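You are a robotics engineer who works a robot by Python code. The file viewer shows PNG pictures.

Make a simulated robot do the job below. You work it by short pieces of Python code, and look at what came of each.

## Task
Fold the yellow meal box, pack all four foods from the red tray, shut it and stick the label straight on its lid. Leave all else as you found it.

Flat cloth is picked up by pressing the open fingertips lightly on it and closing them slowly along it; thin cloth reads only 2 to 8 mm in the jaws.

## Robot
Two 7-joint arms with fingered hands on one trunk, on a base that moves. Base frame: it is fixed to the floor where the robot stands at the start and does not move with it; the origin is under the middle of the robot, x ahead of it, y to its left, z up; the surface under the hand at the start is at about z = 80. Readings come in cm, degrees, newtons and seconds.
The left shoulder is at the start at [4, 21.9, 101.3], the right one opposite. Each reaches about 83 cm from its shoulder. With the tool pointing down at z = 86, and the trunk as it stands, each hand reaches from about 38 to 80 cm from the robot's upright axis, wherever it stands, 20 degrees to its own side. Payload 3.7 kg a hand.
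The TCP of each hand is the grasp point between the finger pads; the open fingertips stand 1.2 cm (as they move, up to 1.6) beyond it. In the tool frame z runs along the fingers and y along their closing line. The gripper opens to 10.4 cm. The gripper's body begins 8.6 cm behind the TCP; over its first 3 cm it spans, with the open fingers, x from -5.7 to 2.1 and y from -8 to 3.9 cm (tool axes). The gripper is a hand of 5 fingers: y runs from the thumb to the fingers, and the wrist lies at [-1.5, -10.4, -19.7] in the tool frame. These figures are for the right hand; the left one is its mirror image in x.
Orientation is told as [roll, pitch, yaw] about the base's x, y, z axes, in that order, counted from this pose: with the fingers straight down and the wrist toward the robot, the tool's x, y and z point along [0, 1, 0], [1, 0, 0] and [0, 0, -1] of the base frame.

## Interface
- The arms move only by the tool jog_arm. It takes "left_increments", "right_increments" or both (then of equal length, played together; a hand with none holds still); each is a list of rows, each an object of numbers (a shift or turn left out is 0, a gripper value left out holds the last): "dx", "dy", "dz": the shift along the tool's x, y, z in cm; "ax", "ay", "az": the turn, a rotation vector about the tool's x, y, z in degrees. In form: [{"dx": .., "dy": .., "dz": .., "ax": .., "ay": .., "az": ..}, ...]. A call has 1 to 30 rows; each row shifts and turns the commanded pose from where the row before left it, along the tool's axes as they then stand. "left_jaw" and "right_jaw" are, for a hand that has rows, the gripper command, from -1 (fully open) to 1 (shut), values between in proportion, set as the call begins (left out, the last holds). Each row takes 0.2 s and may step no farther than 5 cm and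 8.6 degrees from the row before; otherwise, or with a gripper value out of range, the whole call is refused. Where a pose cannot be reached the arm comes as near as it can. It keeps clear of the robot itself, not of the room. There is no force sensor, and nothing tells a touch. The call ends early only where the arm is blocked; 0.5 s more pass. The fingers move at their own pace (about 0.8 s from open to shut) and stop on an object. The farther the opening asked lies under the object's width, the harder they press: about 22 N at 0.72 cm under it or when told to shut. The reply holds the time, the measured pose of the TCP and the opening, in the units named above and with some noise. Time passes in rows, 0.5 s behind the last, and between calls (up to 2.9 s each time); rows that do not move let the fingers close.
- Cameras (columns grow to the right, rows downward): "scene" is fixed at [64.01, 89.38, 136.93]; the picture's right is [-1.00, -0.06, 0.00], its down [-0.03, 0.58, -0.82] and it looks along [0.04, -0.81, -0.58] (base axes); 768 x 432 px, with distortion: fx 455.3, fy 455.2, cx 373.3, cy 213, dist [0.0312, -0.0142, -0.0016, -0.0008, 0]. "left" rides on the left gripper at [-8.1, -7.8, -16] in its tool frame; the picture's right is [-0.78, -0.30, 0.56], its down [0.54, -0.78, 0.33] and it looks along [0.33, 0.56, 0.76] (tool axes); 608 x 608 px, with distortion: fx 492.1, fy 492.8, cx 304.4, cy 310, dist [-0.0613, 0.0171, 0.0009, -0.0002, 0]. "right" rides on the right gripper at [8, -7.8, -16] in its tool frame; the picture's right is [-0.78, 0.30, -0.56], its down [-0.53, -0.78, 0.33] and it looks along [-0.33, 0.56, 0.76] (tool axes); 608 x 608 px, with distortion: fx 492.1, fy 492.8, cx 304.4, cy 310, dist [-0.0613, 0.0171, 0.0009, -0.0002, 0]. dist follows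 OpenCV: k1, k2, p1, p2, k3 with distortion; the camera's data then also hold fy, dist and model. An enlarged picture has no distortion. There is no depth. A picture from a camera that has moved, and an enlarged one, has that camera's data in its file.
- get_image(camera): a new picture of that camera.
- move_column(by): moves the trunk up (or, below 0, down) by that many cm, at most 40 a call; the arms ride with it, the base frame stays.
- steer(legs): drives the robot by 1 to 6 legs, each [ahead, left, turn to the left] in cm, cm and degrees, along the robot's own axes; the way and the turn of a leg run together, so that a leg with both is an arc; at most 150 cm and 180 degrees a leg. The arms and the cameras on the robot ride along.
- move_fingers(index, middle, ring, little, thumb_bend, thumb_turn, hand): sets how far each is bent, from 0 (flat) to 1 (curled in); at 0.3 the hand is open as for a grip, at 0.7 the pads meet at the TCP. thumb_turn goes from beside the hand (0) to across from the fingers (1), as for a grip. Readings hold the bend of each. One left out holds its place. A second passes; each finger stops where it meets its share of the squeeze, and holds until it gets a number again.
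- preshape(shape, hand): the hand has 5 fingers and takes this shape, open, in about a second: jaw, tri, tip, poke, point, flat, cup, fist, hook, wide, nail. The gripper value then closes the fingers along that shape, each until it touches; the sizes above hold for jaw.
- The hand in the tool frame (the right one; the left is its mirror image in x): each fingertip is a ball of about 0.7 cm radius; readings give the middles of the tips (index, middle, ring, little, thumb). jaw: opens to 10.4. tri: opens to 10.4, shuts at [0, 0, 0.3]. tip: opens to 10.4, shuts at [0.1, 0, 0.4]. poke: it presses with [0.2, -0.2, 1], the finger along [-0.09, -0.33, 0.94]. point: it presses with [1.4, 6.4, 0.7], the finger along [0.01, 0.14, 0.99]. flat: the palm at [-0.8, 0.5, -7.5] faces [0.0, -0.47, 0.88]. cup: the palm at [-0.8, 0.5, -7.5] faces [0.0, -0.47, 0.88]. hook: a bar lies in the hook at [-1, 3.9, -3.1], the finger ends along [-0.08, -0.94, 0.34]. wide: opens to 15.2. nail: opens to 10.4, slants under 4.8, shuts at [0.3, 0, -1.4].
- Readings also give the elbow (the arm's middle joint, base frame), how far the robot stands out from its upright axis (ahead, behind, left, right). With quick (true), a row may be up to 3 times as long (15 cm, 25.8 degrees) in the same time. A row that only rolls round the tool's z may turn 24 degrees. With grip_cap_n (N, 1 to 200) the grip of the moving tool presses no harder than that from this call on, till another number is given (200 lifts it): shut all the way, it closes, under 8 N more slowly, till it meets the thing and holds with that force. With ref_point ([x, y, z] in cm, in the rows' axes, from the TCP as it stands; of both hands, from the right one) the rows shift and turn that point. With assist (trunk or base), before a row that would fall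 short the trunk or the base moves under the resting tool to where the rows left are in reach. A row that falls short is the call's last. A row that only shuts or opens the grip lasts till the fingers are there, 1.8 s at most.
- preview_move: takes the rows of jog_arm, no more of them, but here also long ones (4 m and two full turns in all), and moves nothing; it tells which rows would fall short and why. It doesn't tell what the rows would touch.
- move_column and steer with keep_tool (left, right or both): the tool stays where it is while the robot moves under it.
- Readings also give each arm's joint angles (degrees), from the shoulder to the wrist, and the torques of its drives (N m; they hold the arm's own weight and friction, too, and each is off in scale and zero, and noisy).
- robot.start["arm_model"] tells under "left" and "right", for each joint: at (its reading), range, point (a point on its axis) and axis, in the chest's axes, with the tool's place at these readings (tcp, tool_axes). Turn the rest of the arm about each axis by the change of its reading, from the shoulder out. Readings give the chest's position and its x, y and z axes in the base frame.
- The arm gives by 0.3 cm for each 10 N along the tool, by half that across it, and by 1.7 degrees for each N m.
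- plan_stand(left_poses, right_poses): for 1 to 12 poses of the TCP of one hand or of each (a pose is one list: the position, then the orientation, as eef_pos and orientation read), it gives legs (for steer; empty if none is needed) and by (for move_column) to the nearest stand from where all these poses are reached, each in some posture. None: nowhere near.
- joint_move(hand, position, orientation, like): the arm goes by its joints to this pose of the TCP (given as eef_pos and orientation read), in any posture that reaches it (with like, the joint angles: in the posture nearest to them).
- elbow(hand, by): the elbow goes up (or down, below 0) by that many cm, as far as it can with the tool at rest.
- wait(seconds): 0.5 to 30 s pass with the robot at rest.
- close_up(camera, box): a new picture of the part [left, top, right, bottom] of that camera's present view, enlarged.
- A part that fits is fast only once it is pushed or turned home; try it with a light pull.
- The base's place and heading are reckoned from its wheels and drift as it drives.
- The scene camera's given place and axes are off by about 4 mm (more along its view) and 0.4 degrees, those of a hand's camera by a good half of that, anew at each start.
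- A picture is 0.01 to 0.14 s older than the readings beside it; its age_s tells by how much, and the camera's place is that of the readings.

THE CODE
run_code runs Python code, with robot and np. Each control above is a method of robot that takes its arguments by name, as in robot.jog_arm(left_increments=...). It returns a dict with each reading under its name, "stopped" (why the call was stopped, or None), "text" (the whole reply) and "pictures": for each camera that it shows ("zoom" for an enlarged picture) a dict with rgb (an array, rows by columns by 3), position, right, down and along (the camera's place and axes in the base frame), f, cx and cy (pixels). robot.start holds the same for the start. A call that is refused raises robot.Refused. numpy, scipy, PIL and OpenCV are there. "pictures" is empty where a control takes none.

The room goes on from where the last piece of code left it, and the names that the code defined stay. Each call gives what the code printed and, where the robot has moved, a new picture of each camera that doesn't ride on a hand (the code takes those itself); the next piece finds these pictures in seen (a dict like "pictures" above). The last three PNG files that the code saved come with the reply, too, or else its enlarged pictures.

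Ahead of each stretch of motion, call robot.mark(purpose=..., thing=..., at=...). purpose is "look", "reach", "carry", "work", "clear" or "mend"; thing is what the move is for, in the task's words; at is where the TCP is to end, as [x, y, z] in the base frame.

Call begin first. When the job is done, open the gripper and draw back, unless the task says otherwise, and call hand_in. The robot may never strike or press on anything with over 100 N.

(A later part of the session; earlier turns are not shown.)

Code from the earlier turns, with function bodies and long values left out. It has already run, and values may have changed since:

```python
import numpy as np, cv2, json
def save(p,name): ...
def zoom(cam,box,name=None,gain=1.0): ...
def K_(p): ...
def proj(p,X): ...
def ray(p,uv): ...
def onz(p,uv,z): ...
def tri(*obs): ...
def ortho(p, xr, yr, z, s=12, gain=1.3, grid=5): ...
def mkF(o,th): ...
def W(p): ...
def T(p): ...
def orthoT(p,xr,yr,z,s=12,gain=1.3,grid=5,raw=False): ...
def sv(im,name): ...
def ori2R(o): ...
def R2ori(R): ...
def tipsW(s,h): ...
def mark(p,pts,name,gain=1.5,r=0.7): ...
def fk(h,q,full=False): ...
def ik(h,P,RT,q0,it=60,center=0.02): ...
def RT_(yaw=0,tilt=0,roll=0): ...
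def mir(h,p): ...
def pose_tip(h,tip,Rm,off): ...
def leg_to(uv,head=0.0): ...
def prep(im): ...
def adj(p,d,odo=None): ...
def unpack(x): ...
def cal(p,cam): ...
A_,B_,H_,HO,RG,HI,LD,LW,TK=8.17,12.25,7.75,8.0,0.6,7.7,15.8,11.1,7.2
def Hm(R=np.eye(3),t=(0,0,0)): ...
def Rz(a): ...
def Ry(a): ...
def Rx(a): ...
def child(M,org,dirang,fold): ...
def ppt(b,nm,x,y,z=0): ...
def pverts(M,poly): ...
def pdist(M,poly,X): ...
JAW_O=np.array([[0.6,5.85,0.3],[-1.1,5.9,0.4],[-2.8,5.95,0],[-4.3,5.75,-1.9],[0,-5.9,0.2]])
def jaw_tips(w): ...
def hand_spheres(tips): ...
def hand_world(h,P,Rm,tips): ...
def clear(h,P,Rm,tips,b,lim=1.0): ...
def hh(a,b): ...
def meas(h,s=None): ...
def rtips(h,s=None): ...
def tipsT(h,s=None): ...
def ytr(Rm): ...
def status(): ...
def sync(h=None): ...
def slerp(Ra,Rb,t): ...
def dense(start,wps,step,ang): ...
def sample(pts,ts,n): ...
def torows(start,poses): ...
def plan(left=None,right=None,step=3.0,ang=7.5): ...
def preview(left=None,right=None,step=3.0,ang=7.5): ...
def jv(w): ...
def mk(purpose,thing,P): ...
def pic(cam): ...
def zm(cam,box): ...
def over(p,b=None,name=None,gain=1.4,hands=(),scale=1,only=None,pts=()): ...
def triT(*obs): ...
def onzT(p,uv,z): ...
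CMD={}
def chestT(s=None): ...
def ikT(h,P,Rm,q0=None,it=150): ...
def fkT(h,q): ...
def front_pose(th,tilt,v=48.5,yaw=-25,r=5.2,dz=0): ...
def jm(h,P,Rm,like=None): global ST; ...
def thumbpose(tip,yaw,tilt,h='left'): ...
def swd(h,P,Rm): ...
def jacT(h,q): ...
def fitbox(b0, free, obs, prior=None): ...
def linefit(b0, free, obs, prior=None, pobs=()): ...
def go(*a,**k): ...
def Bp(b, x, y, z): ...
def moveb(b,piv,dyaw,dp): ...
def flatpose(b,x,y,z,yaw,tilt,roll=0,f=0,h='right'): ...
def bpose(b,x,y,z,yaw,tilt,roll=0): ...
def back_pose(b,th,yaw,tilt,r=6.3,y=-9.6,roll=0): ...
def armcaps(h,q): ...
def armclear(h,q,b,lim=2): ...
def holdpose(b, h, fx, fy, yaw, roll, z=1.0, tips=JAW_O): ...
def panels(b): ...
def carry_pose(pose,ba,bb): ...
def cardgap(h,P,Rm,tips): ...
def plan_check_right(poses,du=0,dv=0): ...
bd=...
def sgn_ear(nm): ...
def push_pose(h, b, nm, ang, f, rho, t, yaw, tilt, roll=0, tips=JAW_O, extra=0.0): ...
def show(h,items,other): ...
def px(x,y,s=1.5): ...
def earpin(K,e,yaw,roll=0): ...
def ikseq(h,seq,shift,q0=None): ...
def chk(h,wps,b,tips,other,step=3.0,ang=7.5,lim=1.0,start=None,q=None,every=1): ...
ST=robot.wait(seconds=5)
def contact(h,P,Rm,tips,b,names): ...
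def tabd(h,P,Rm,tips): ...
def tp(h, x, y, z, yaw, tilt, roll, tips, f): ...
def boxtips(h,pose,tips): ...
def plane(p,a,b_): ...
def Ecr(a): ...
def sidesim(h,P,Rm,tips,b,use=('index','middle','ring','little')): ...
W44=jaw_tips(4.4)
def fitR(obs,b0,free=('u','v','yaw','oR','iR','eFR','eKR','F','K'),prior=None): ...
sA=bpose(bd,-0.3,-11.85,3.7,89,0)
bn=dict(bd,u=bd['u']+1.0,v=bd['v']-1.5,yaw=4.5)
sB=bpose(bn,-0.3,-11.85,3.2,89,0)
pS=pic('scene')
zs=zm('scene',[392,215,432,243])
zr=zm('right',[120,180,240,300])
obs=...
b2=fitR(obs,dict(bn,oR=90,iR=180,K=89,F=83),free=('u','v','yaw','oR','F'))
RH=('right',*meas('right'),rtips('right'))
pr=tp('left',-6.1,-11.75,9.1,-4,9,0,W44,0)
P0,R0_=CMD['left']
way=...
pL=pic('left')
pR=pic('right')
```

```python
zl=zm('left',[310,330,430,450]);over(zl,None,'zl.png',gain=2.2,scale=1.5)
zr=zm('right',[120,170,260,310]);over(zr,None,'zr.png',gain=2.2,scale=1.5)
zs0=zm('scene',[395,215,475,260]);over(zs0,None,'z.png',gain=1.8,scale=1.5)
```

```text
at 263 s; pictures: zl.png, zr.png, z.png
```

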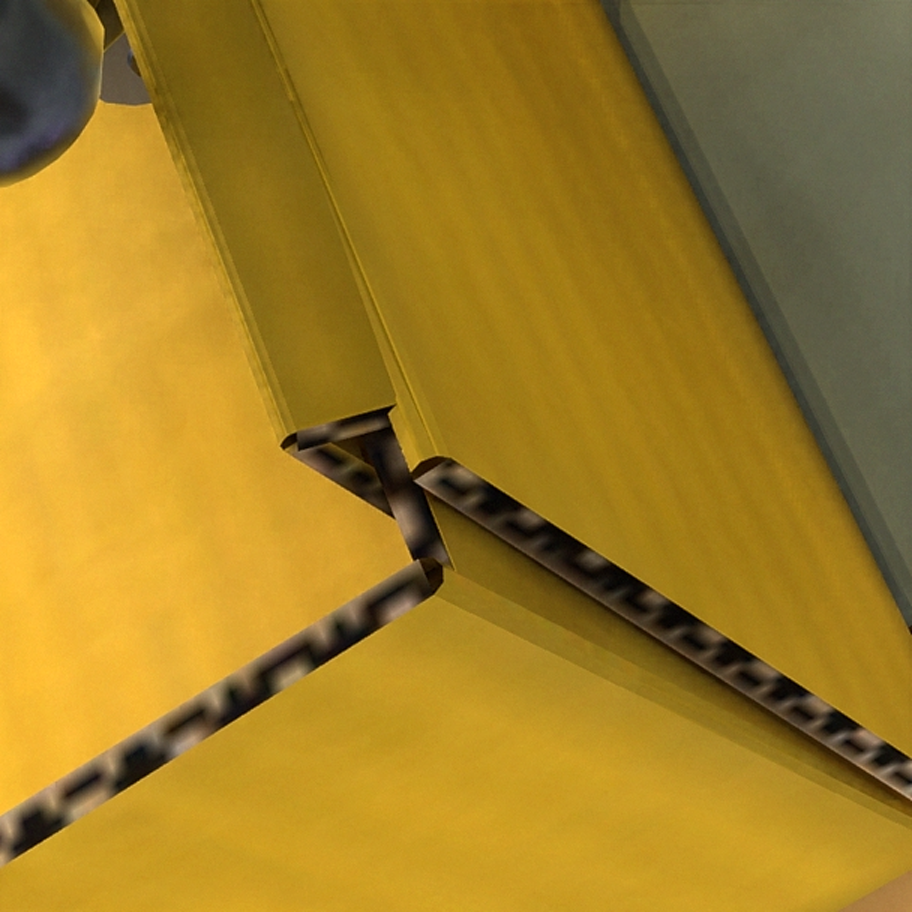

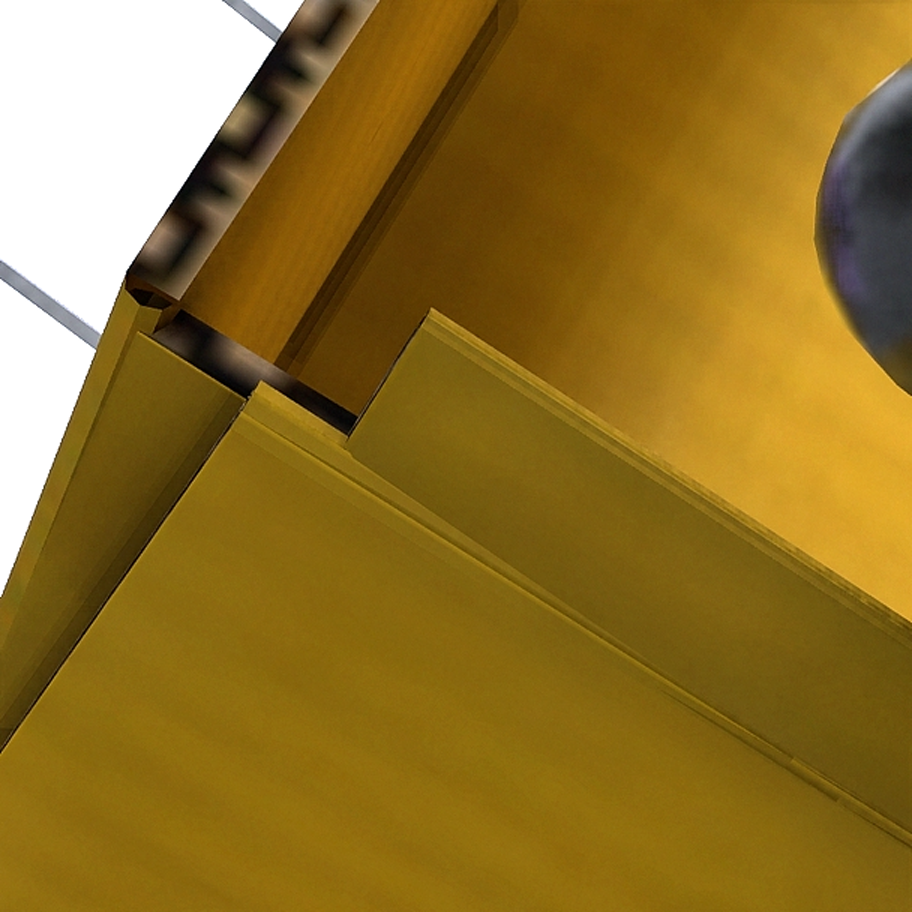

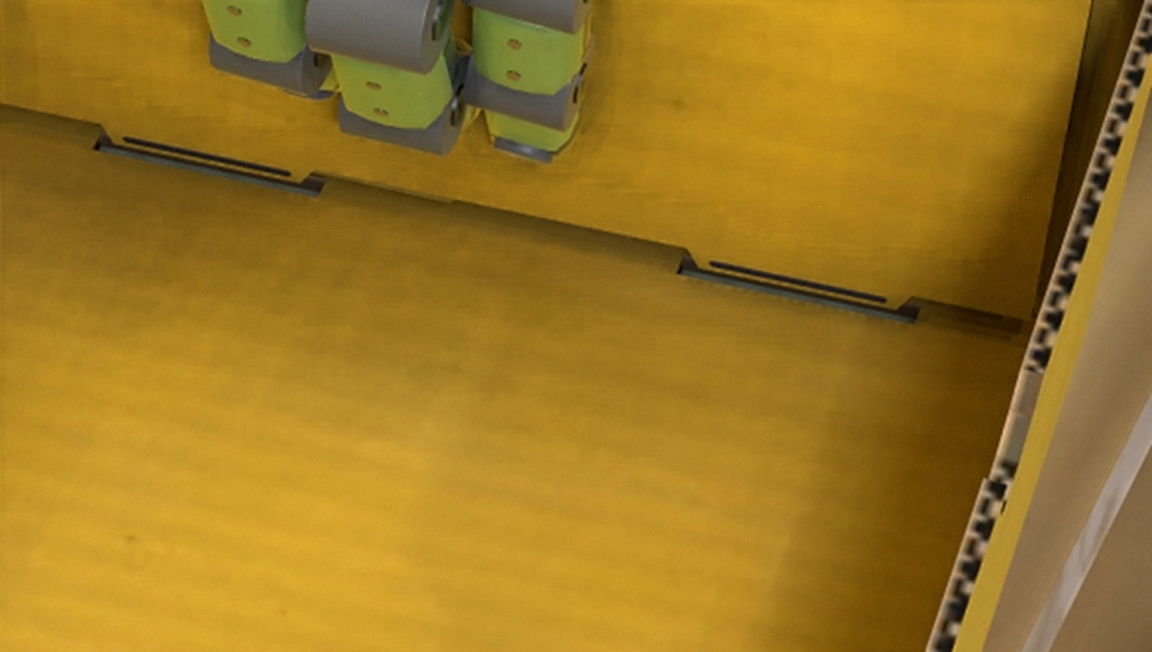

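```python
Xi,e1=triT((zl,px(291,435)),(zr,px(432,310)));Xo,e2=triT((zl,px(394,405)),(zr,px(347,437)))
print(Xi,e1,Xo,e2,Xi-Xo)
obs=[(pR,'oR',0,-8.3,px(143,487)),(zr,'oR',HO,-8.3,px(254,392)),(pR,'floor',-5.9,11.68,px(459,84)),(pR,'floor',-2.65,11.68,px(513,126)),(zr,'F',H_,12.05,px(155,290)),(zl,'F',H_,12.05,px(428,572)),(zl,'oR',HO,-8.3,px(430,468)),(pL,'oR',0,-8.3,px(657,654)),
 (zs0,'floor',5.9,-11.48,px(96,148)),(zs0,'floor',-5.9,-11.48,px(915,322)),(cal(seen['scene'],'scene'),'iL',HI,-7.6,(306,379)),(cal(seen['scene'],'scene'),'iL',HI,7.6,(408,414))]
b2=fitR(obs,dict(bd,oR=90,iR=180),free=('u','v','yaw','oR','F'))
bd.update(b2)
loc=lambda X:np.round((np.array(X)-Bp(bd,0,0,0))@Rz(bd['yaw']),2)
print(loc(Xi),loc(Xo),boxtips('left',meas('left'),rtips('left')),boxtips('right',meas('right'),rtips('right')))
```

```text
[38.95 34.85 88.05] [0.1, 0.1] [39.   34.28 87.72] [0.08, 0.08] [-0.05  0.56  0.33]
{'u': 45.6, 'v': 46.9, 'yaw': 5.61, 'oR': 90.38, 'F': 84.73} res cm [0.17 0.1  0.08 0.21 0.24 0.25 0.3  0.1  0.15 0.19 0.33 0.29]
   eFR 5.3 -7.25 [ -3.56 -11.87   7.81]
   eKR 5.3 7.25 [  3.   -12.05   7.44]
   oR 8.0 0 [  0.  -12.2   8.1]
   iR 0 0 [ -0.  -11.6   8.1]
   iR 7.7 0 [ -0.   -11.65   0.4 ]
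[ -7.8  -11.35   8.  ] [ -7.8  -11.91   7.67] [[-6.6, -11.7, 10.9], [-6.5, -10.0, 11.0], [-6.3, -8.3, 11.4], [-6.4, -6.8, 12.5], [-12.4, -10.8, 10.1]] [[-0.6, -11.0, 2.9], [0.8, -11.0, 3.0], [2.6, -10.9, 3.3], [4.1, -11.1, 4.5], [-0.3, -13.0, 3.2]]
at 263 s; pictures: none, as the robot has not moved
```

```python
pr=tp('left',-6.1,-11.55,9.3,-2.5,8,0,W44,0)
mk('work','yellow meal box: right wall top',pr[0]-[0,0,0.4])
go(left=[(pr[0]+[0,0,0.2],pr[1],0.9),(pr[0]-[0,0,1.35],pr[1],0.4)],quiet=True)
print(meas('left')[0]-CMD['left'][0],boxtips('left',meas('left'),rtips('left')),ST['left_joint torques'])
zl=zm('left',[270,290,390,410]);over(zl,None,'zl.png',gain=2.2)
zs1=zm('scene',[395,215,475,260]);over(zs1,None,'z.png',gain=1.8,scale=1.5)
```

```text
[-0.09 -0.1   0.97] [[-6.2, -11.7, 9.1], [-6.1, -10.0, 9.0], [-5.9, -8.3, 9.4], [-6.0, -6.8, 10.5], [-12.0, -10.8, 8.0]] [4.77, 0.06, -0.39, 0.35, 1.81, 0.85, -0.15]
at 264 s; pictures: scene, zl.png, z.png
```

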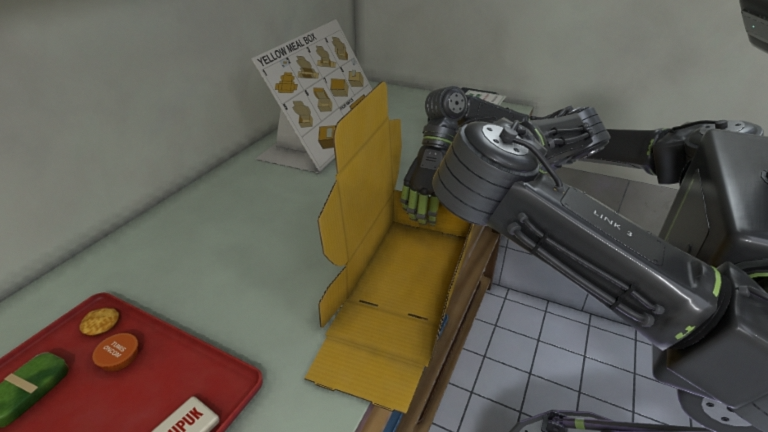

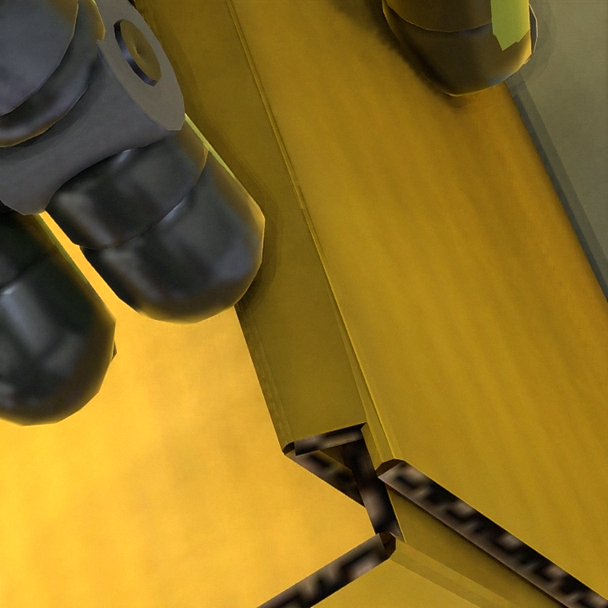

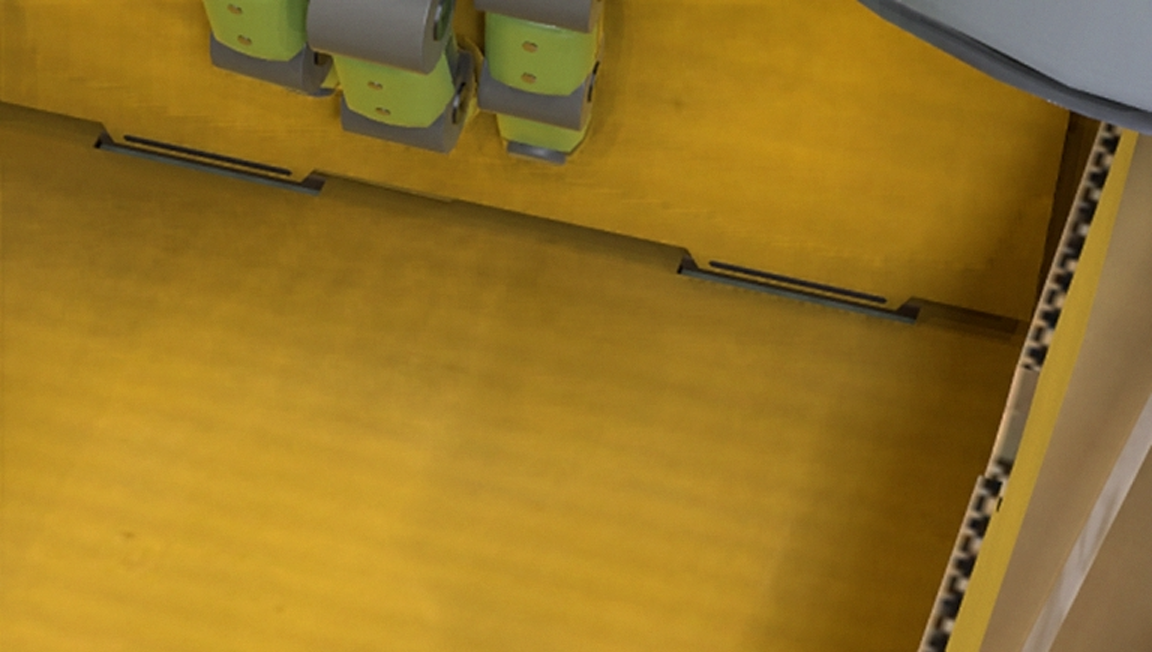

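```python
Pl,Rl=CMD['left'];Pr_,Rr_=CMD['right']
go(left=[(Pl+[0,0.1,-1.35],Rl,0.4)],right=[(Pr_+[0,0,-0.7],Rr_,0.4)],quiet=True)
print(meas('left')[0]-CMD['left'][0],boxtips('left',meas('left'),rtips('left')),ST['left_joint torques'],meas('right')[0]-CMD['right'][0])
zl=zm('left',[270,290,390,410]);over(zl,None,'zl.png',gain=2.2)
zs1=zm('scene',[395,215,475,260]);over(zs1,None,'z.png',gain=1.8,scale=1.5)
```

```text
[-0.17 -0.11  2.12] [[-6.2, -11.5, 8.9], [-6.2, -9.9, 8.9], [-6.0, -8.2, 9.2], [-6.1, -6.7, 10.3], [-12.0, -10.7, 7.7]] [-2.3, -0.18, -6.49, 1.18, 4.37, 1.88, -0.42] [-0.01 -0.1   0.56]
at 266 s; pictures: scene, zl.png, z.png
```

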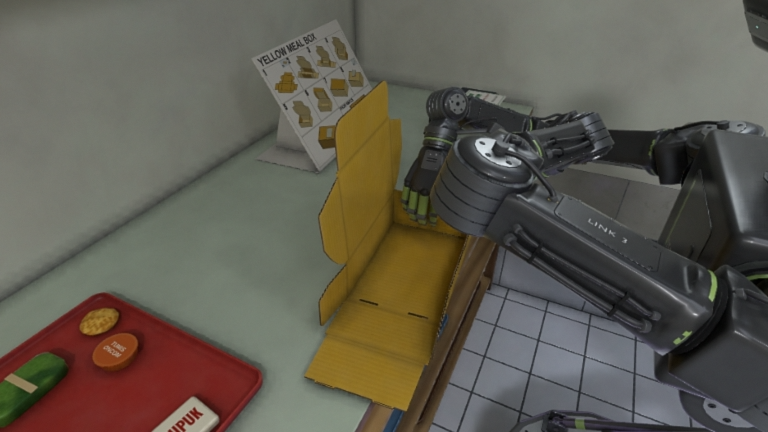

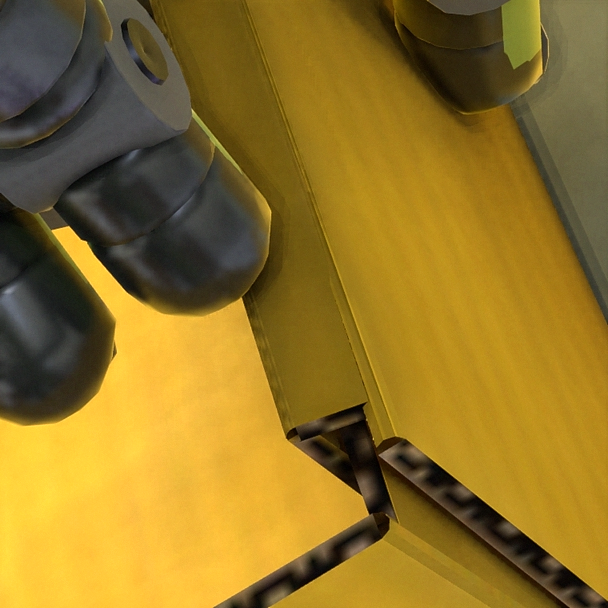

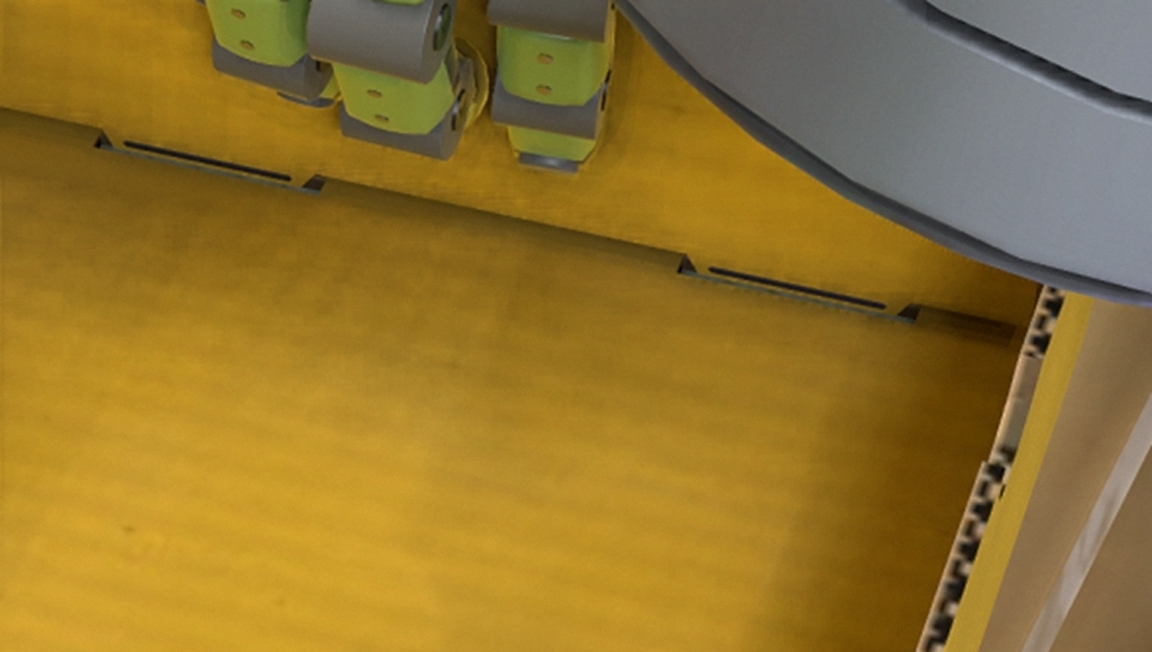

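```python
Pl,Rl=CMD['left'];Pr_,Rr_=CMD['right']
go(left=[(Pl+[0.05,0.05,-1.15],Rl,0.3)],right=[(Pr_+[0,0,-0.25],Rr_,0.4)],quiet=True)
print(meas('left')[0]-CMD['left'][0],boxtips('left',meas('left'),rtips('left')),ST['left_joint torques'],meas('right')[0]-CMD['right'][0])
zl=zm('left',[270,290,390,410]);over(zl,None,'zl.png',gain=2.2)
zs2=zm('scene',[395,215,475,260]);over(zs2,None,'z.png',gain=1.8,scale=1.5)
```

```text
STOPPED stopped in row 4 (left hand): the arm was blocked; the commanded pose is now the measured one
t 266.8 stopped stopped in row 4 (left hand): the arm was blocked; the commanded pose is now the measured one
left P [37.92 34.98 88.67] ytr [ 3.3 13.6 -2.2] err [ 0.14 -0.43  3.22] [-1.9 -5.7  0.3] w 4.14 q [ 107   -4  -94  112   58 -102  118] tau [9.11, 1.88, 4.39, -0.59, -0.04, 0.13, -0.1]
   tips [[40.97, 34.57, 88.88], [40.74, 36.22, 88.97], [40.62, 37.93, 89.28], [40.47, 39.41, 90.37], [35.06, 34.79, 87.63]] bend [0.52, 0.53, 0.53, 0.53, 0.52, 1.0]
right P [46.8  34.9  82.87] ytr [93.5 -0.  -0.2] err [ 0.22 -0.1   0.57] [ 0.  -0.2  0. ] w 1.13 q [ 66  34 -50  89  95 -88 -45] tau [9.63, 3.32, 4.63, 1.26, -0.34, 0.05, -0.25]
   tips [[46.04, 35.84, 82.6], [47.72, 35.98, 82.84], [49.53, 36.14, 82.98], [51.0, 36.18, 84.12], [46.82, 34.01, 82.74]] bend [0.69, 0.7, 0.68, 0.69, 0.67, 1.0]
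[0. 0. 0.] [[-5.8, -11.8, 8.8], [-5.9, -10.2, 8.9], [-5.8, -8.4, 9.2], [-5.8, -7.0, 10.3], [-11.7, -11.0, 7.6]] [9.11, 1.88, 4.39, -0.59, -0.04, 0.13, -0.1] [0. 0. 0.]
at 267 s; pictures: scene, zl.png, z.png
```

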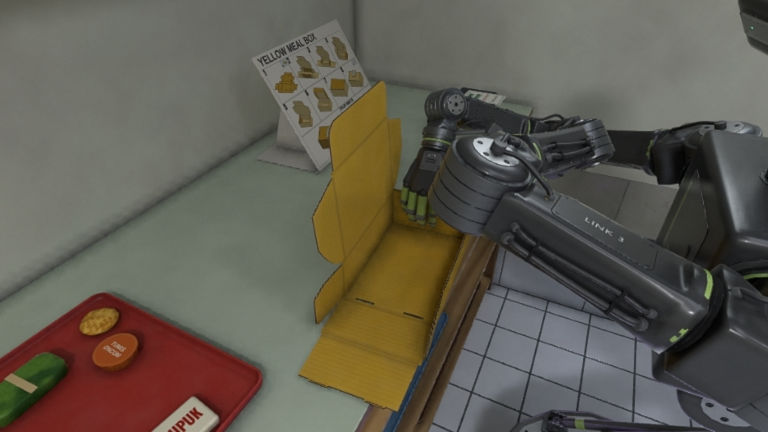

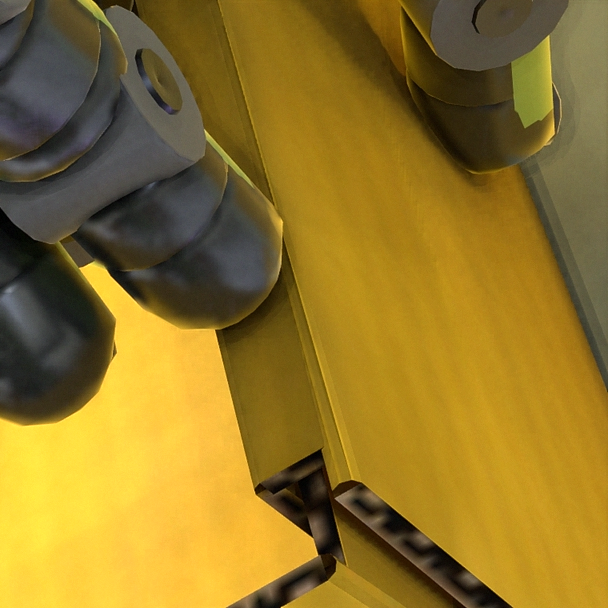

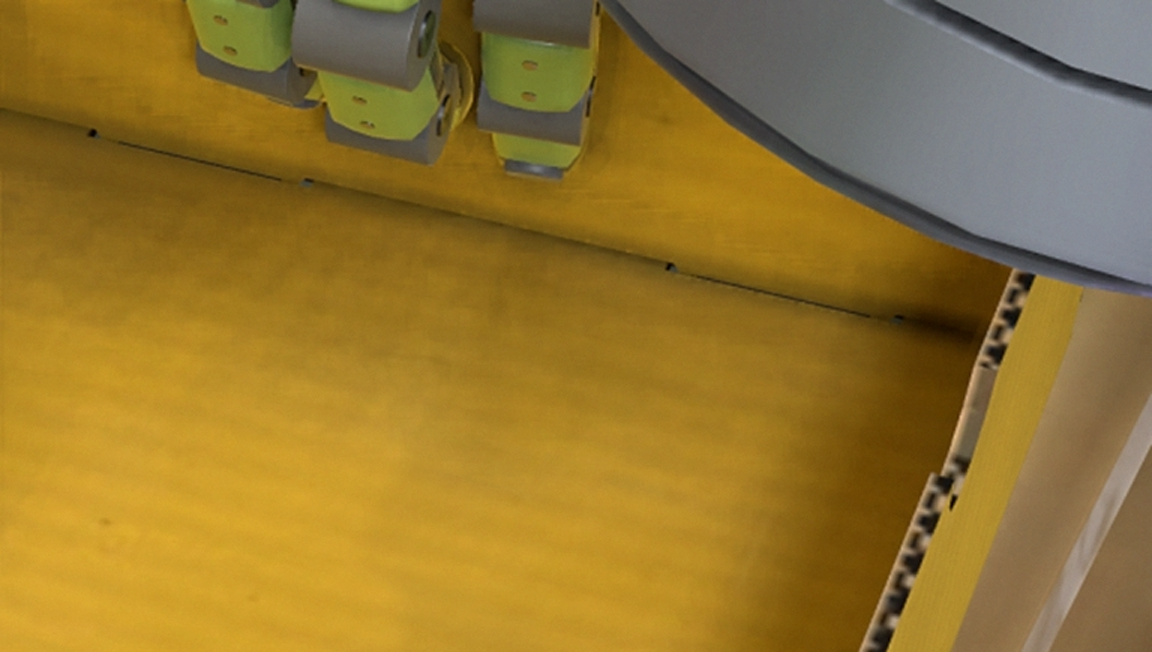

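```python
zs=zm('scene',[270,60,510,432]);over(zs,dict(bd,K=86,L=-5,F=89,oR=90,iR=180),'z.png',gain=1.5,scale=2)
pR=pic('right');over(pR,dict(bd,K=86,L=-5,F=89,oR=90,iR=180),'r.png',scale=1.5)
print(np.asarray(zs['rgb']).shape)
```

```text
(435, 768, 3)
at 267 s; pictures: z.png, r.png
```

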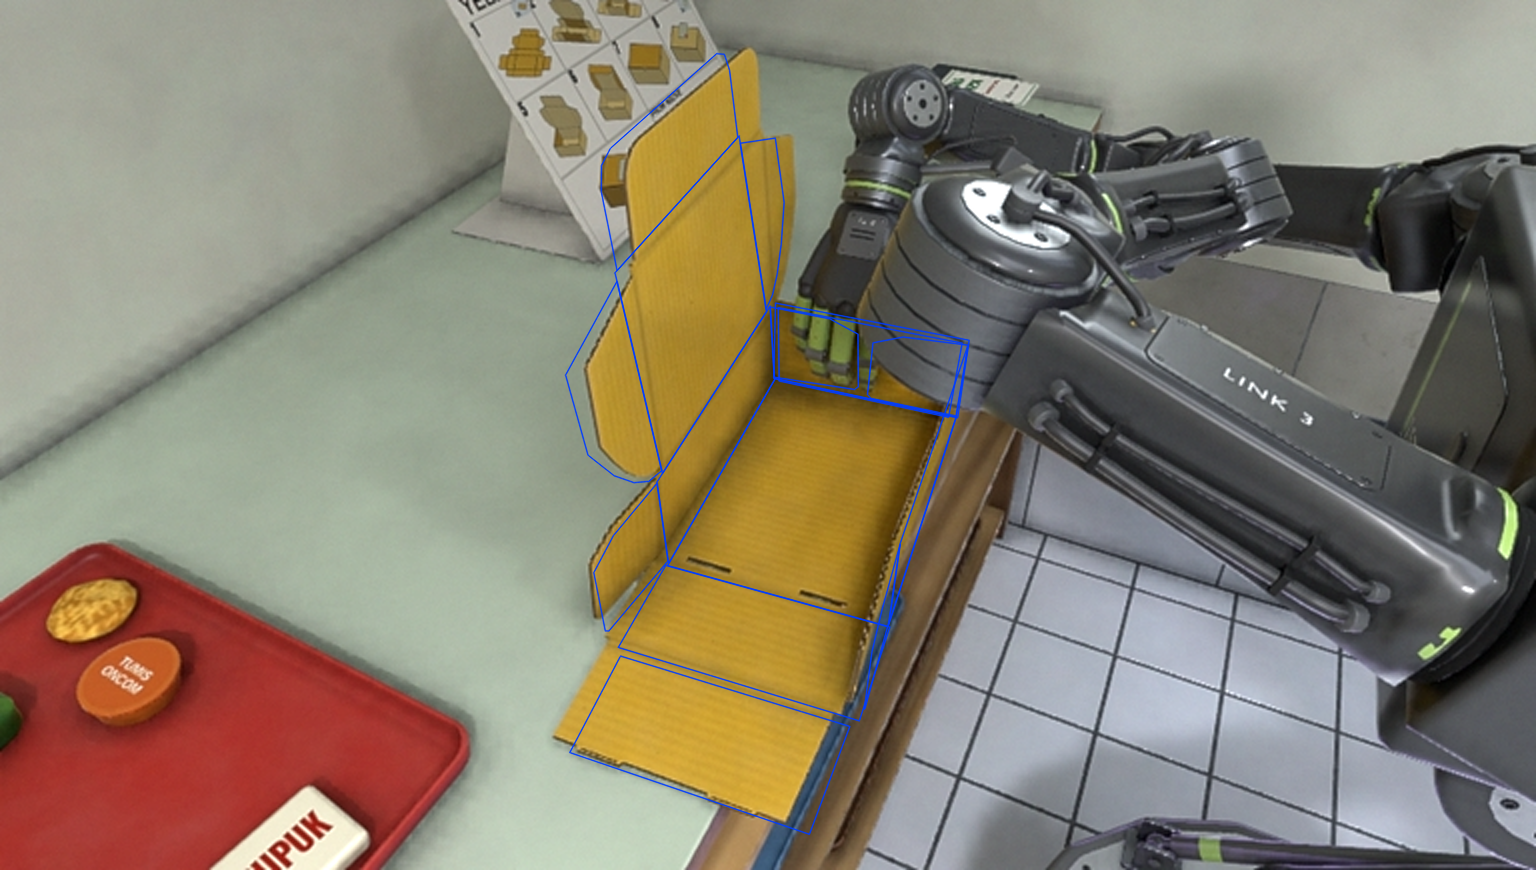

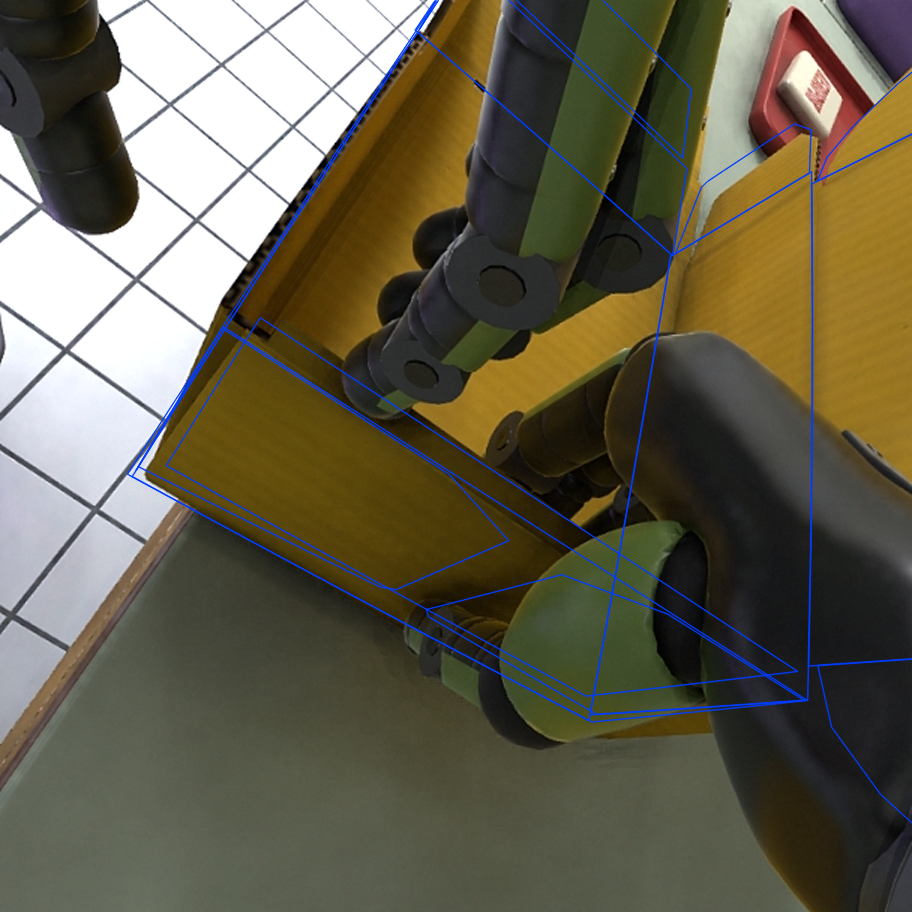

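```python
p2=lambda x,y:px(x,y,2)
obs=[(pR,'oR',0,-8.3,px(147,477)),(pR,'F',H_,12.05,px(224,303)),(pR,'K',H_,12.05,px(820,180)),
 (zs,'floor',5.9,11.68,p2(688,559)),(zs,'floor',2.65,11.68,p2(731,570)),(zs,'floor',-2.65,11.68,p2(800,593)),(zs,'floor',-5.9,11.68,p2(845,604)),(zs,'iL',HI,-7.6,p2(554,737)),(zs,'iL',HI,7.6,p2(787,822)),
 (zs,'eKL',7.75,-6.1,p2(590,563)),(zs,'eKL',7.75,-.65,p2(595,616)),(zs,'K',H_,12.05,p2(655,478)),(zs,'L',LD,11.1,p2(632,264)),(zs,'dL',7,-12.8,p2(586,364)),(zs,'dR',7,12.8,p2(792,136)),(zs2,'floor',5.9,-11.48,px(90,135)),(zs2,'floor',-5.9,-11.48,px(902,321))]
b2=fitbox(dict(bd,K=86,L=-3,F=88,oR=90,iR=180),['u','v','yaw','F','K','L','eKL','dL','dR','oL'],obs,prior={'oL':3})
bd.update(b2);bd.update(T=2,eFR=90,eKR=90)
over(zs,bd,'z.png',gain=1.5,scale=2)
hold=holdpose(bd,'right',0.2,1.3,90,0,z=0.95)
print(boxtips('right',hold,JAW_O),clear('right',*hold,JAW_O,bd,2))
HR=('right',*hold,JAW_O)
earL=[];it=[]
for e,rho,t,yaw,tilt in [(bd['eKL'],6.3,4.4,-84,5),(20,6.3,4.2,-84,5),(50,6.3,3.8,-80,5),(80,6.4,3.4,-68,5),(110,6.5,3.0,-52,4),(132,6.6,2.7,-40,3),(152,6.6,2.5,-30,3)]:
    P,Rm,info=push_pose('left',bd,'eKL',e,0,rho,-t,yaw,tilt);print(e,info,np.round(loc(P),1));earL.append((P,Rm));it.append((f'e{e:.0f}',P,Rm,dict(bd,eKL=e),JAW_O))
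show('left',it,HR)
print(boxtips('left',earL[0],JAW_O),np.round(earL[0][0]+earL[0][1]@mir('left',JAW_O[4]),1))
```

```text
{'u': 46.23, 'v': 46.63, 'yaw': 3.92, 'F': 86.65, 'K': 90.78, 'L': -5.49, 'eKL': -8.69, 'dL': 0.45, 'dR': -0.19, 'oL': 0.26} res cm [0.35 0.42 0.22 0.12 0.13 0.04 0.13 0.09 0.11 0.06 0.18 0.21 0.24 0.32 0.01 0.04 0.19]
[[0.2, 1.3, 1.0], [1.9, 1.4, 0.9], [3.6, 1.4, 1.3], [5.1, 1.2, 3.1], [0.8, -10.5, 0.9]] {'floor': ('middle_tip', -0.0), 'K': ('palm', 1.6), 'eFR': ('thumb_tip', 1.2), 'eKR': ('thumb_tip', 0.7), 'L': ('palm', 1.2), 'dR': ('wrist', 0.5), 'oR': ('thumb_tip', 0.9), 'iR': ('thumb_tip', 0.3), 'table': ('middle_tip', 0.2)}
-8.692188753550065 ('index_m', np.float64(6.8), np.float64(-6.0)) [10.3 24.   4.3]
20 ('index_m', np.float64(7.0), np.float64(-5.8)) [ 6.8 24.2  4.1]
50 ('index_tip', np.float64(6.3), np.float64(-3.8)) [ 3.4 22.6  3.6]
80 ('index_tip', np.float64(6.4), np.float64(-3.4)) [ 0.3 19.6  3.2]
110 ('index_tip', np.float64(6.5), np.float64(-3.0)) [-1.4 15.6  2.9]
132 ('index_tip', np.float64(6.6), np.float64(-2.7)) [-1.4 12.4  2.7]
152 ('little_m', np.float64(1.6), np.float64(-6.6)) [-0.7 10.2  2.5]
e-9 [54.87 71.24 84.37] 54.2 [ 94  47 -94  63 132 -73 -70] 0.0 {'eKL': ('index_m', 0.0)} {} (15.9, 'little_m', 'index_tip')
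e20 [51.41 71.22 84.12] 50.9 [ 91  54 -88  75 127 -72 -65] 0.0 {'eKL': ('index_m', 0.0)} {} (15.5, 'little_m', 'index_tip')
e50 [48.06 69.39 83.68] 46.3 [ 88  60 -86  89 122 -65 -54] 0.0 {'eKL': ('index_tip', 0.0)} {} (13.9, 'little_m', 'index_tip')
e80 [45.21 66.2  83.26] 40.1 [ 88  65 -87 106 109 -54 -29] 0.0 {'eKL': ('index_tip', 0.0)} {} (11.2, 'middle_m', 'index_tip')
e110 [43.78 62.06 82.95] 34.8 [ 91  63 -90 118  84 -50  10] 0.0 {'eKL': ('index_tip', -0.0)} {} (7.8, 'middle_m', 'index_tip')
e132 [43.97 58.95 82.77] 33.2 [ 91  56 -90 122  68 -56  37] 0.0 {'eKL': ('index_tip', 0.0)} {} (5.5, 'middle_m', 'index_tip')
e152 [44.86 56.73 82.59] 33.1 [ 90  50 -89 122  59 -64  53] 0.0 {'K': ('little_m', 0.6), 'eKL': ('little_m', 0.0), 'L': ('little_m', 0.8), 'dL': ('little_m', 0.8), 'oL': ('thumb_tip', 1.1)} {} (4.0, 'ring_m', 'index_d')
[[10.3, 18.1, 4.5], [12.0, 18.2, 4.4], [13.7, 18.4, 4.8], [15.2, 18.9, 6.7], [9.7, 29.8, 3.6]] [53.9 77.  83.7]
at 267 s; pictures: z.png
```

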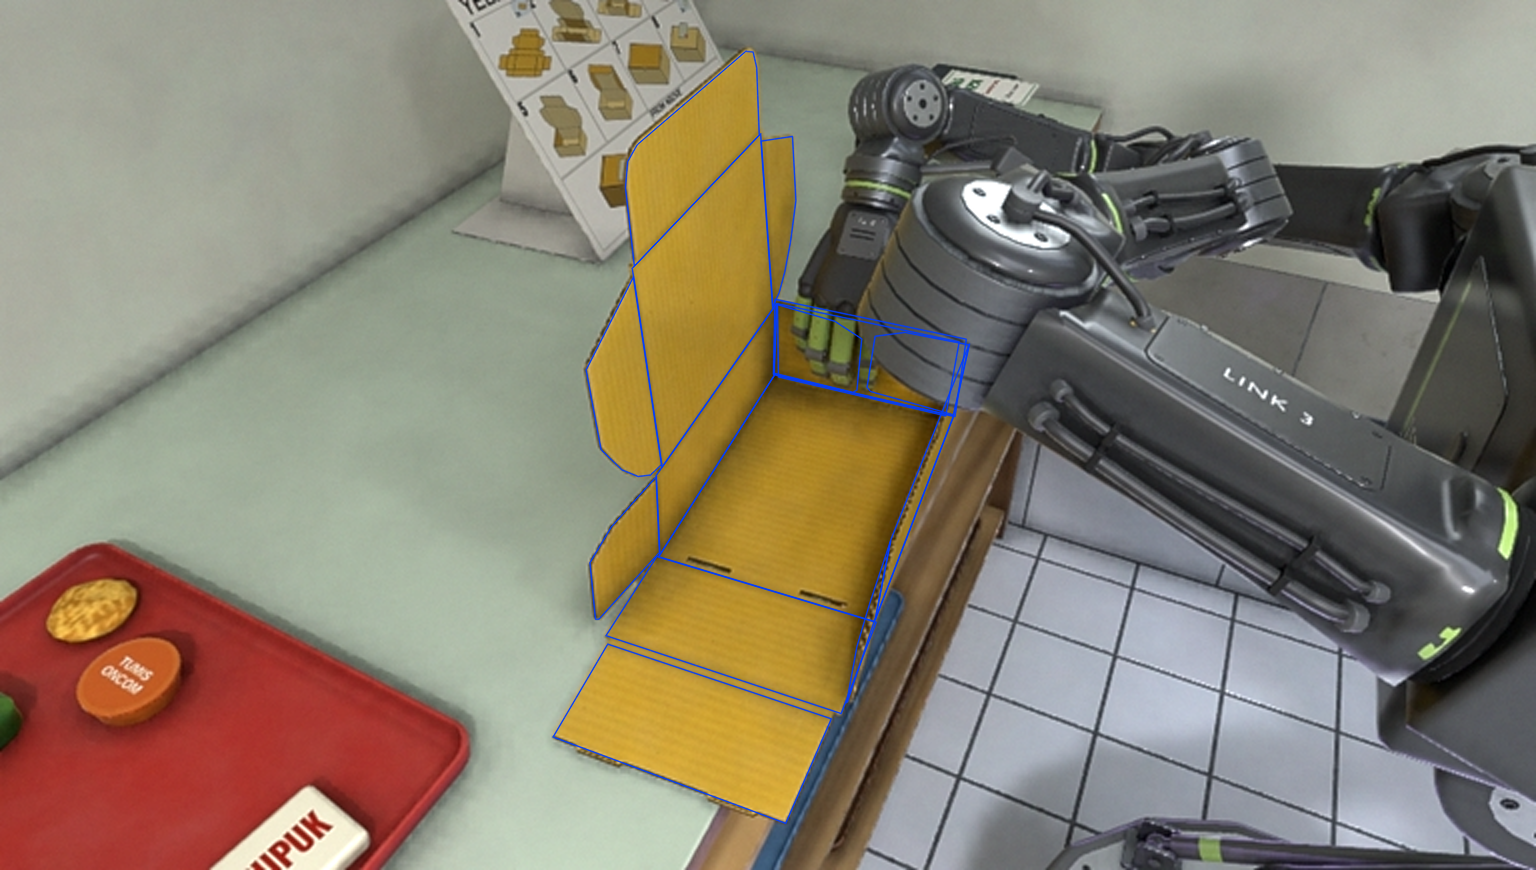

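```python
hold=holdpose(bd,'right',-0.8,1.4,90,0,z=0.9)
Ph,Rh=hold
rway=[(CMD['right'][0]+[0,0,0.6],CMD['right'][1],0.6),bpose(bd,-0.3,-11,9.6,90,0),bpose(bd,-0.3,-7.0,10.6,90,0),bpose(bd,-0.3,-3.7,9.3,90,0),(Ph+Rz(bd['yaw'])@[0,0.4,1.5],Rh),(Ph-[0,0,0.75],Rh,1.0)]
earL=[]
for e,rho,t,yaw,tilt in [(bd['eKL'],6.3,4.4,-84,2),(20,6.3,4.2,-84,3),(50,6.3,3.8,-80,4),(80,6.4,3.4,-66,4),(110,6.5,3.0,-48,4),(132,6.6,2.7,-34,3),(153,6.6,2.5,-20,3)]:
    P,Rm,info=push_pose('left',bd,'eKL',e,0,rho,-t,yaw,tilt);earL.append((P,Rm))
print(info,clear('left',*earL[-1],JAW_O,dict(bd,eKL=153),1.5),hh(('right',*hold,JAW_O),('left',*earL[-1],JAW_O)))
lway=[bpose(bd,-11,-10.5,12.5,-4,10),bpose(bd,-11,0,14.5,-25,6),bpose(bd,-7,15,13,-52,3),bpose(bd,1,26,9.5,-74,2),bpose(bd,9,28.2,7.0,-84,2),bpose(bd,11.7,27.2,5.6,-84,2),(earL[0][0]+[1.1,0.1,0.2],earL[0][1])]
def chk2(lw,rw,b,lt=JAW_O,rt=JAW_O,step=3.0,ang=7.5,lim=1.2):
    S=plan(lw,rw,step,ang);ql=qr=None
    for i,(l,r) in enumerate(zip(S['left'],S['right'])):
        ql,el=ikT('left',*l,ql);qr,er=ikT('right',*r,qr)
        print(i,loc(l[0]).round(1),swd('left',*l),round(el,1),clear('left',*l,lt,b,lim),'|',loc(r[0]).round(1),round(er,1),clear('right',*r,rt,b,lim),hh(('left',*l,lt),('right',*r,rt))[0])
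chk2(lway,rway,bd,step=3.8)
preview(left=lway+earL[1:],step=3.8)
```

```text
('index_tip', np.float64(6.6), np.float64(-2.5)) {'floor': ('thumb_tip', 1.1), 'F': ('thumb_tip', 1.0), 'K': ('little_m', 1.1), 'eFL': ('thumb_tip', 1.3), 'eKL': ('index_tip', -0.0), 'L': ('little_m', 1.3), 'dL': ('little_m', 1.3), 'oL': ('thumb_tip', 1.4)} (3.4, 'little_m', 'index_m')
0 [-10.7 -10.6  12. ] 37.5 0.0 {} | [ -0.2 -11.7   3.2] 0.0 {} 1.1
1 [-11.   -7.5  13.1] 34.5 0.0 {} | [ -0.2 -11.7   3.8] 0.0 {} 1.9
2 [-11.   -3.8  13.8] 31.5 0.0 {} | [ -0.3 -11.5   5.8] 0.0 {} 2.5
3 [-11.   -0.2  14.5] 29.4 0.0 {} | [ -0.3 -11.2   7.8] 0.0 {} 4.6
4 [-10.1   3.4  14.2] 28.3 0.0 {} | [ -0.3 -10.7   9.7] 0.0 {} 5.7
5 [-9.1  7.  13.8] 28.3 0.0 {} | [-0.3 -8.7 10.2] 0.0 {} 6.2
6 [-8.2 10.6 13.4] 29.2 0.0 {} | [-0.3 -6.7 10.5] 0.0 {} 6.8
7 [-7.2 14.2 13.1] 30.9 0.0 {} | [-0.3 -4.8  9.7] 0.0 {'iR': ('thumb_tip', 0.9)} 7.9
8 [-5.3 17.3 12.3] 33.7 0.0 {} | [-0.3 -3.8  8.4] 0.0 {'iR': ('thumb_tip', 1.2)} 9.2
9 [-3.2 20.3 11.3] 37.0 0.0 {} | [-0.3 -3.9  6.4] 0.0 {'iR': ('thumb_tip', 1.0)} 11.7
10 [-1.  23.2 10.4] 40.7 0.0 {} | [-0.2 -4.   4.3] 0.0 {'iR': ('thumb_tip', 0.9)} 14.6
11 [ 1.2 26.   9.4] 44.5 0.0 {} | [-0.2 -4.1  2.5] 0.0 {'iR': ('thumb_tip', 0.8)} 17.2
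12 [ 4.6 27.   8.4] 48.7 0.0 {} | [-0.2 -4.2  2. ] 0.0 {'floor': ('middle_tip', 0.8), 'eFR': ('thumb_tip', 1.2), 'iR': ('thumb_tip', 0.7), 'table': ('middle_tip', 1.0)} 18.0
13 [ 8.1 28.   7.3] 53.0 0.0 {} | [-0.2 -4.3  1.5] 0.0 {'floor': ('middle_tip', 0.2), 'eFR': ('thumb_tip', 1.1), 'eKR': ('thumb_tip', 1.1), 'iR': ('thumb_tip', 0.6), 'table': ('middle_tip', 0.4)} 19.3
14 [11.3 27.3  5.8] 56.0 0.0 {} | [-0.2 -4.4  0.9] 0.0 {'floor': ('middle_tip', -0.3), 'eFR': ('thumb_tip', 1.0), 'eKR': ('thumb_tip', 1.0), 'oR': ('thumb_tip', 1.1), 'iR': ('thumb_tip', 0.5), 'table': ('middle_tip', -0.1)} 19.6
15 [11.4 24.   4.8] 55.2 0.0 {'eKL': ('index_m', 1.1)} | [-0.2 -4.4  0.4] 0.0 {'floor': ('thumb_tip', -0.8), 'eFR': ('thumb_m', 1.0), 'eKR': ('thumb_tip', 1.0), 'oR': ('thumb_tip', 1.0), 'iR': ('thumb_tip', 0.5), 'table': ('middle_tip', -0.6)} 16.6
rows 27 every row is in reach
left fingertips at the last pose, as now bent (base frame): [[64.9, 31.3, 81.8], [65.9, 32.7, 81.9], [67.0, 34.0, 82.3], [68.0, 35.0, 83.5], [60.7, 35.5, 81.8]]
at 267 s; pictures: scene
```

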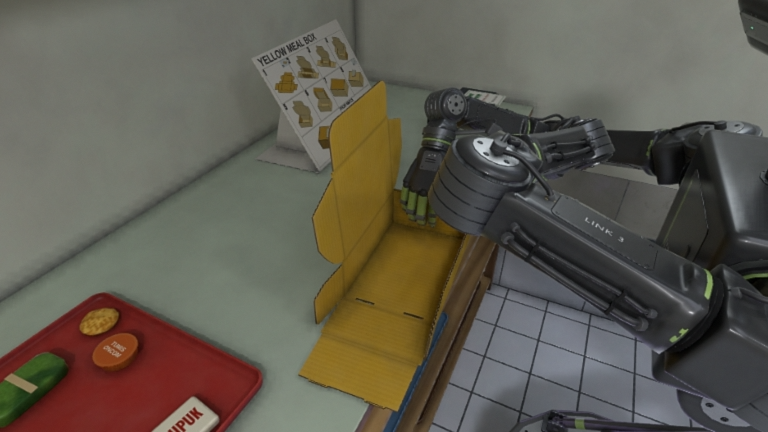

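```python
lway=[bpose(bd,-10.5,-10.5,12.5,-4,10),bpose(bd,-10,0,14.5,-25,6),bpose(bd,-6.5,14,13,-52,3),bpose(bd,1,24,9.5,-74,2),bpose(bd,8.5,26.5,7.0,-84,2),bpose(bd,11.7,26.3,5.6,-84,2)]
mk('reach','yellow meal box: left back ear (right hand holds the floor)',lway[-1][0])
go(left=lway,right=rway,rj=-1,step=3.5)
pR=pic('right');pL=pic('left')
over(pR,bd,'r.png',scale=1.5);over(pL,bd,'l.png',scale=1.5)
```

```text
t 271.1 stopped None
left P [56.18 73.86 85.19] ytr [-80.2   1.6  -1.2] err [ 0.07  0.2  -0.46] [ 0.2  1.3 -0.2] w 4.51 q [ 86  42 -75  53 117 -86 -69] tau [16.88, -0.18, 6.0, 1.17, 0.65, 0.16, 0.01]
   tips [[56.08, 70.91, 84.83], [57.72, 71.19, 84.9], [59.41, 71.43, 85.23], [60.88, 71.5, 86.34], [55.67, 76.84, 84.77]] bend [0.53, 0.53, 0.53, 0.53, 0.52, 1.0]
right P [46.57 42.38 81.23] ytr [93.8  1.7 -0.5] err [0.24 0.21 0.78] [ 1.2 -0.4 -0.1] w 10.29 q [ 65  26 -53  88  90 -83 -40] tau [5.7, 2.01, -0.28, 0.26, -0.8, -1.05, -0.3]
   tips [[45.62, 47.94, 80.94], [47.31, 48.42, 81.03], [48.95, 48.51, 81.46], [50.34, 48.03, 83.14], [46.97, 36.4, 80.85]] bend [0.31, 0.3, 0.3, 0.33, 0.3, 0.97]
at 271 s; pictures: scene, r.png, l.png
```

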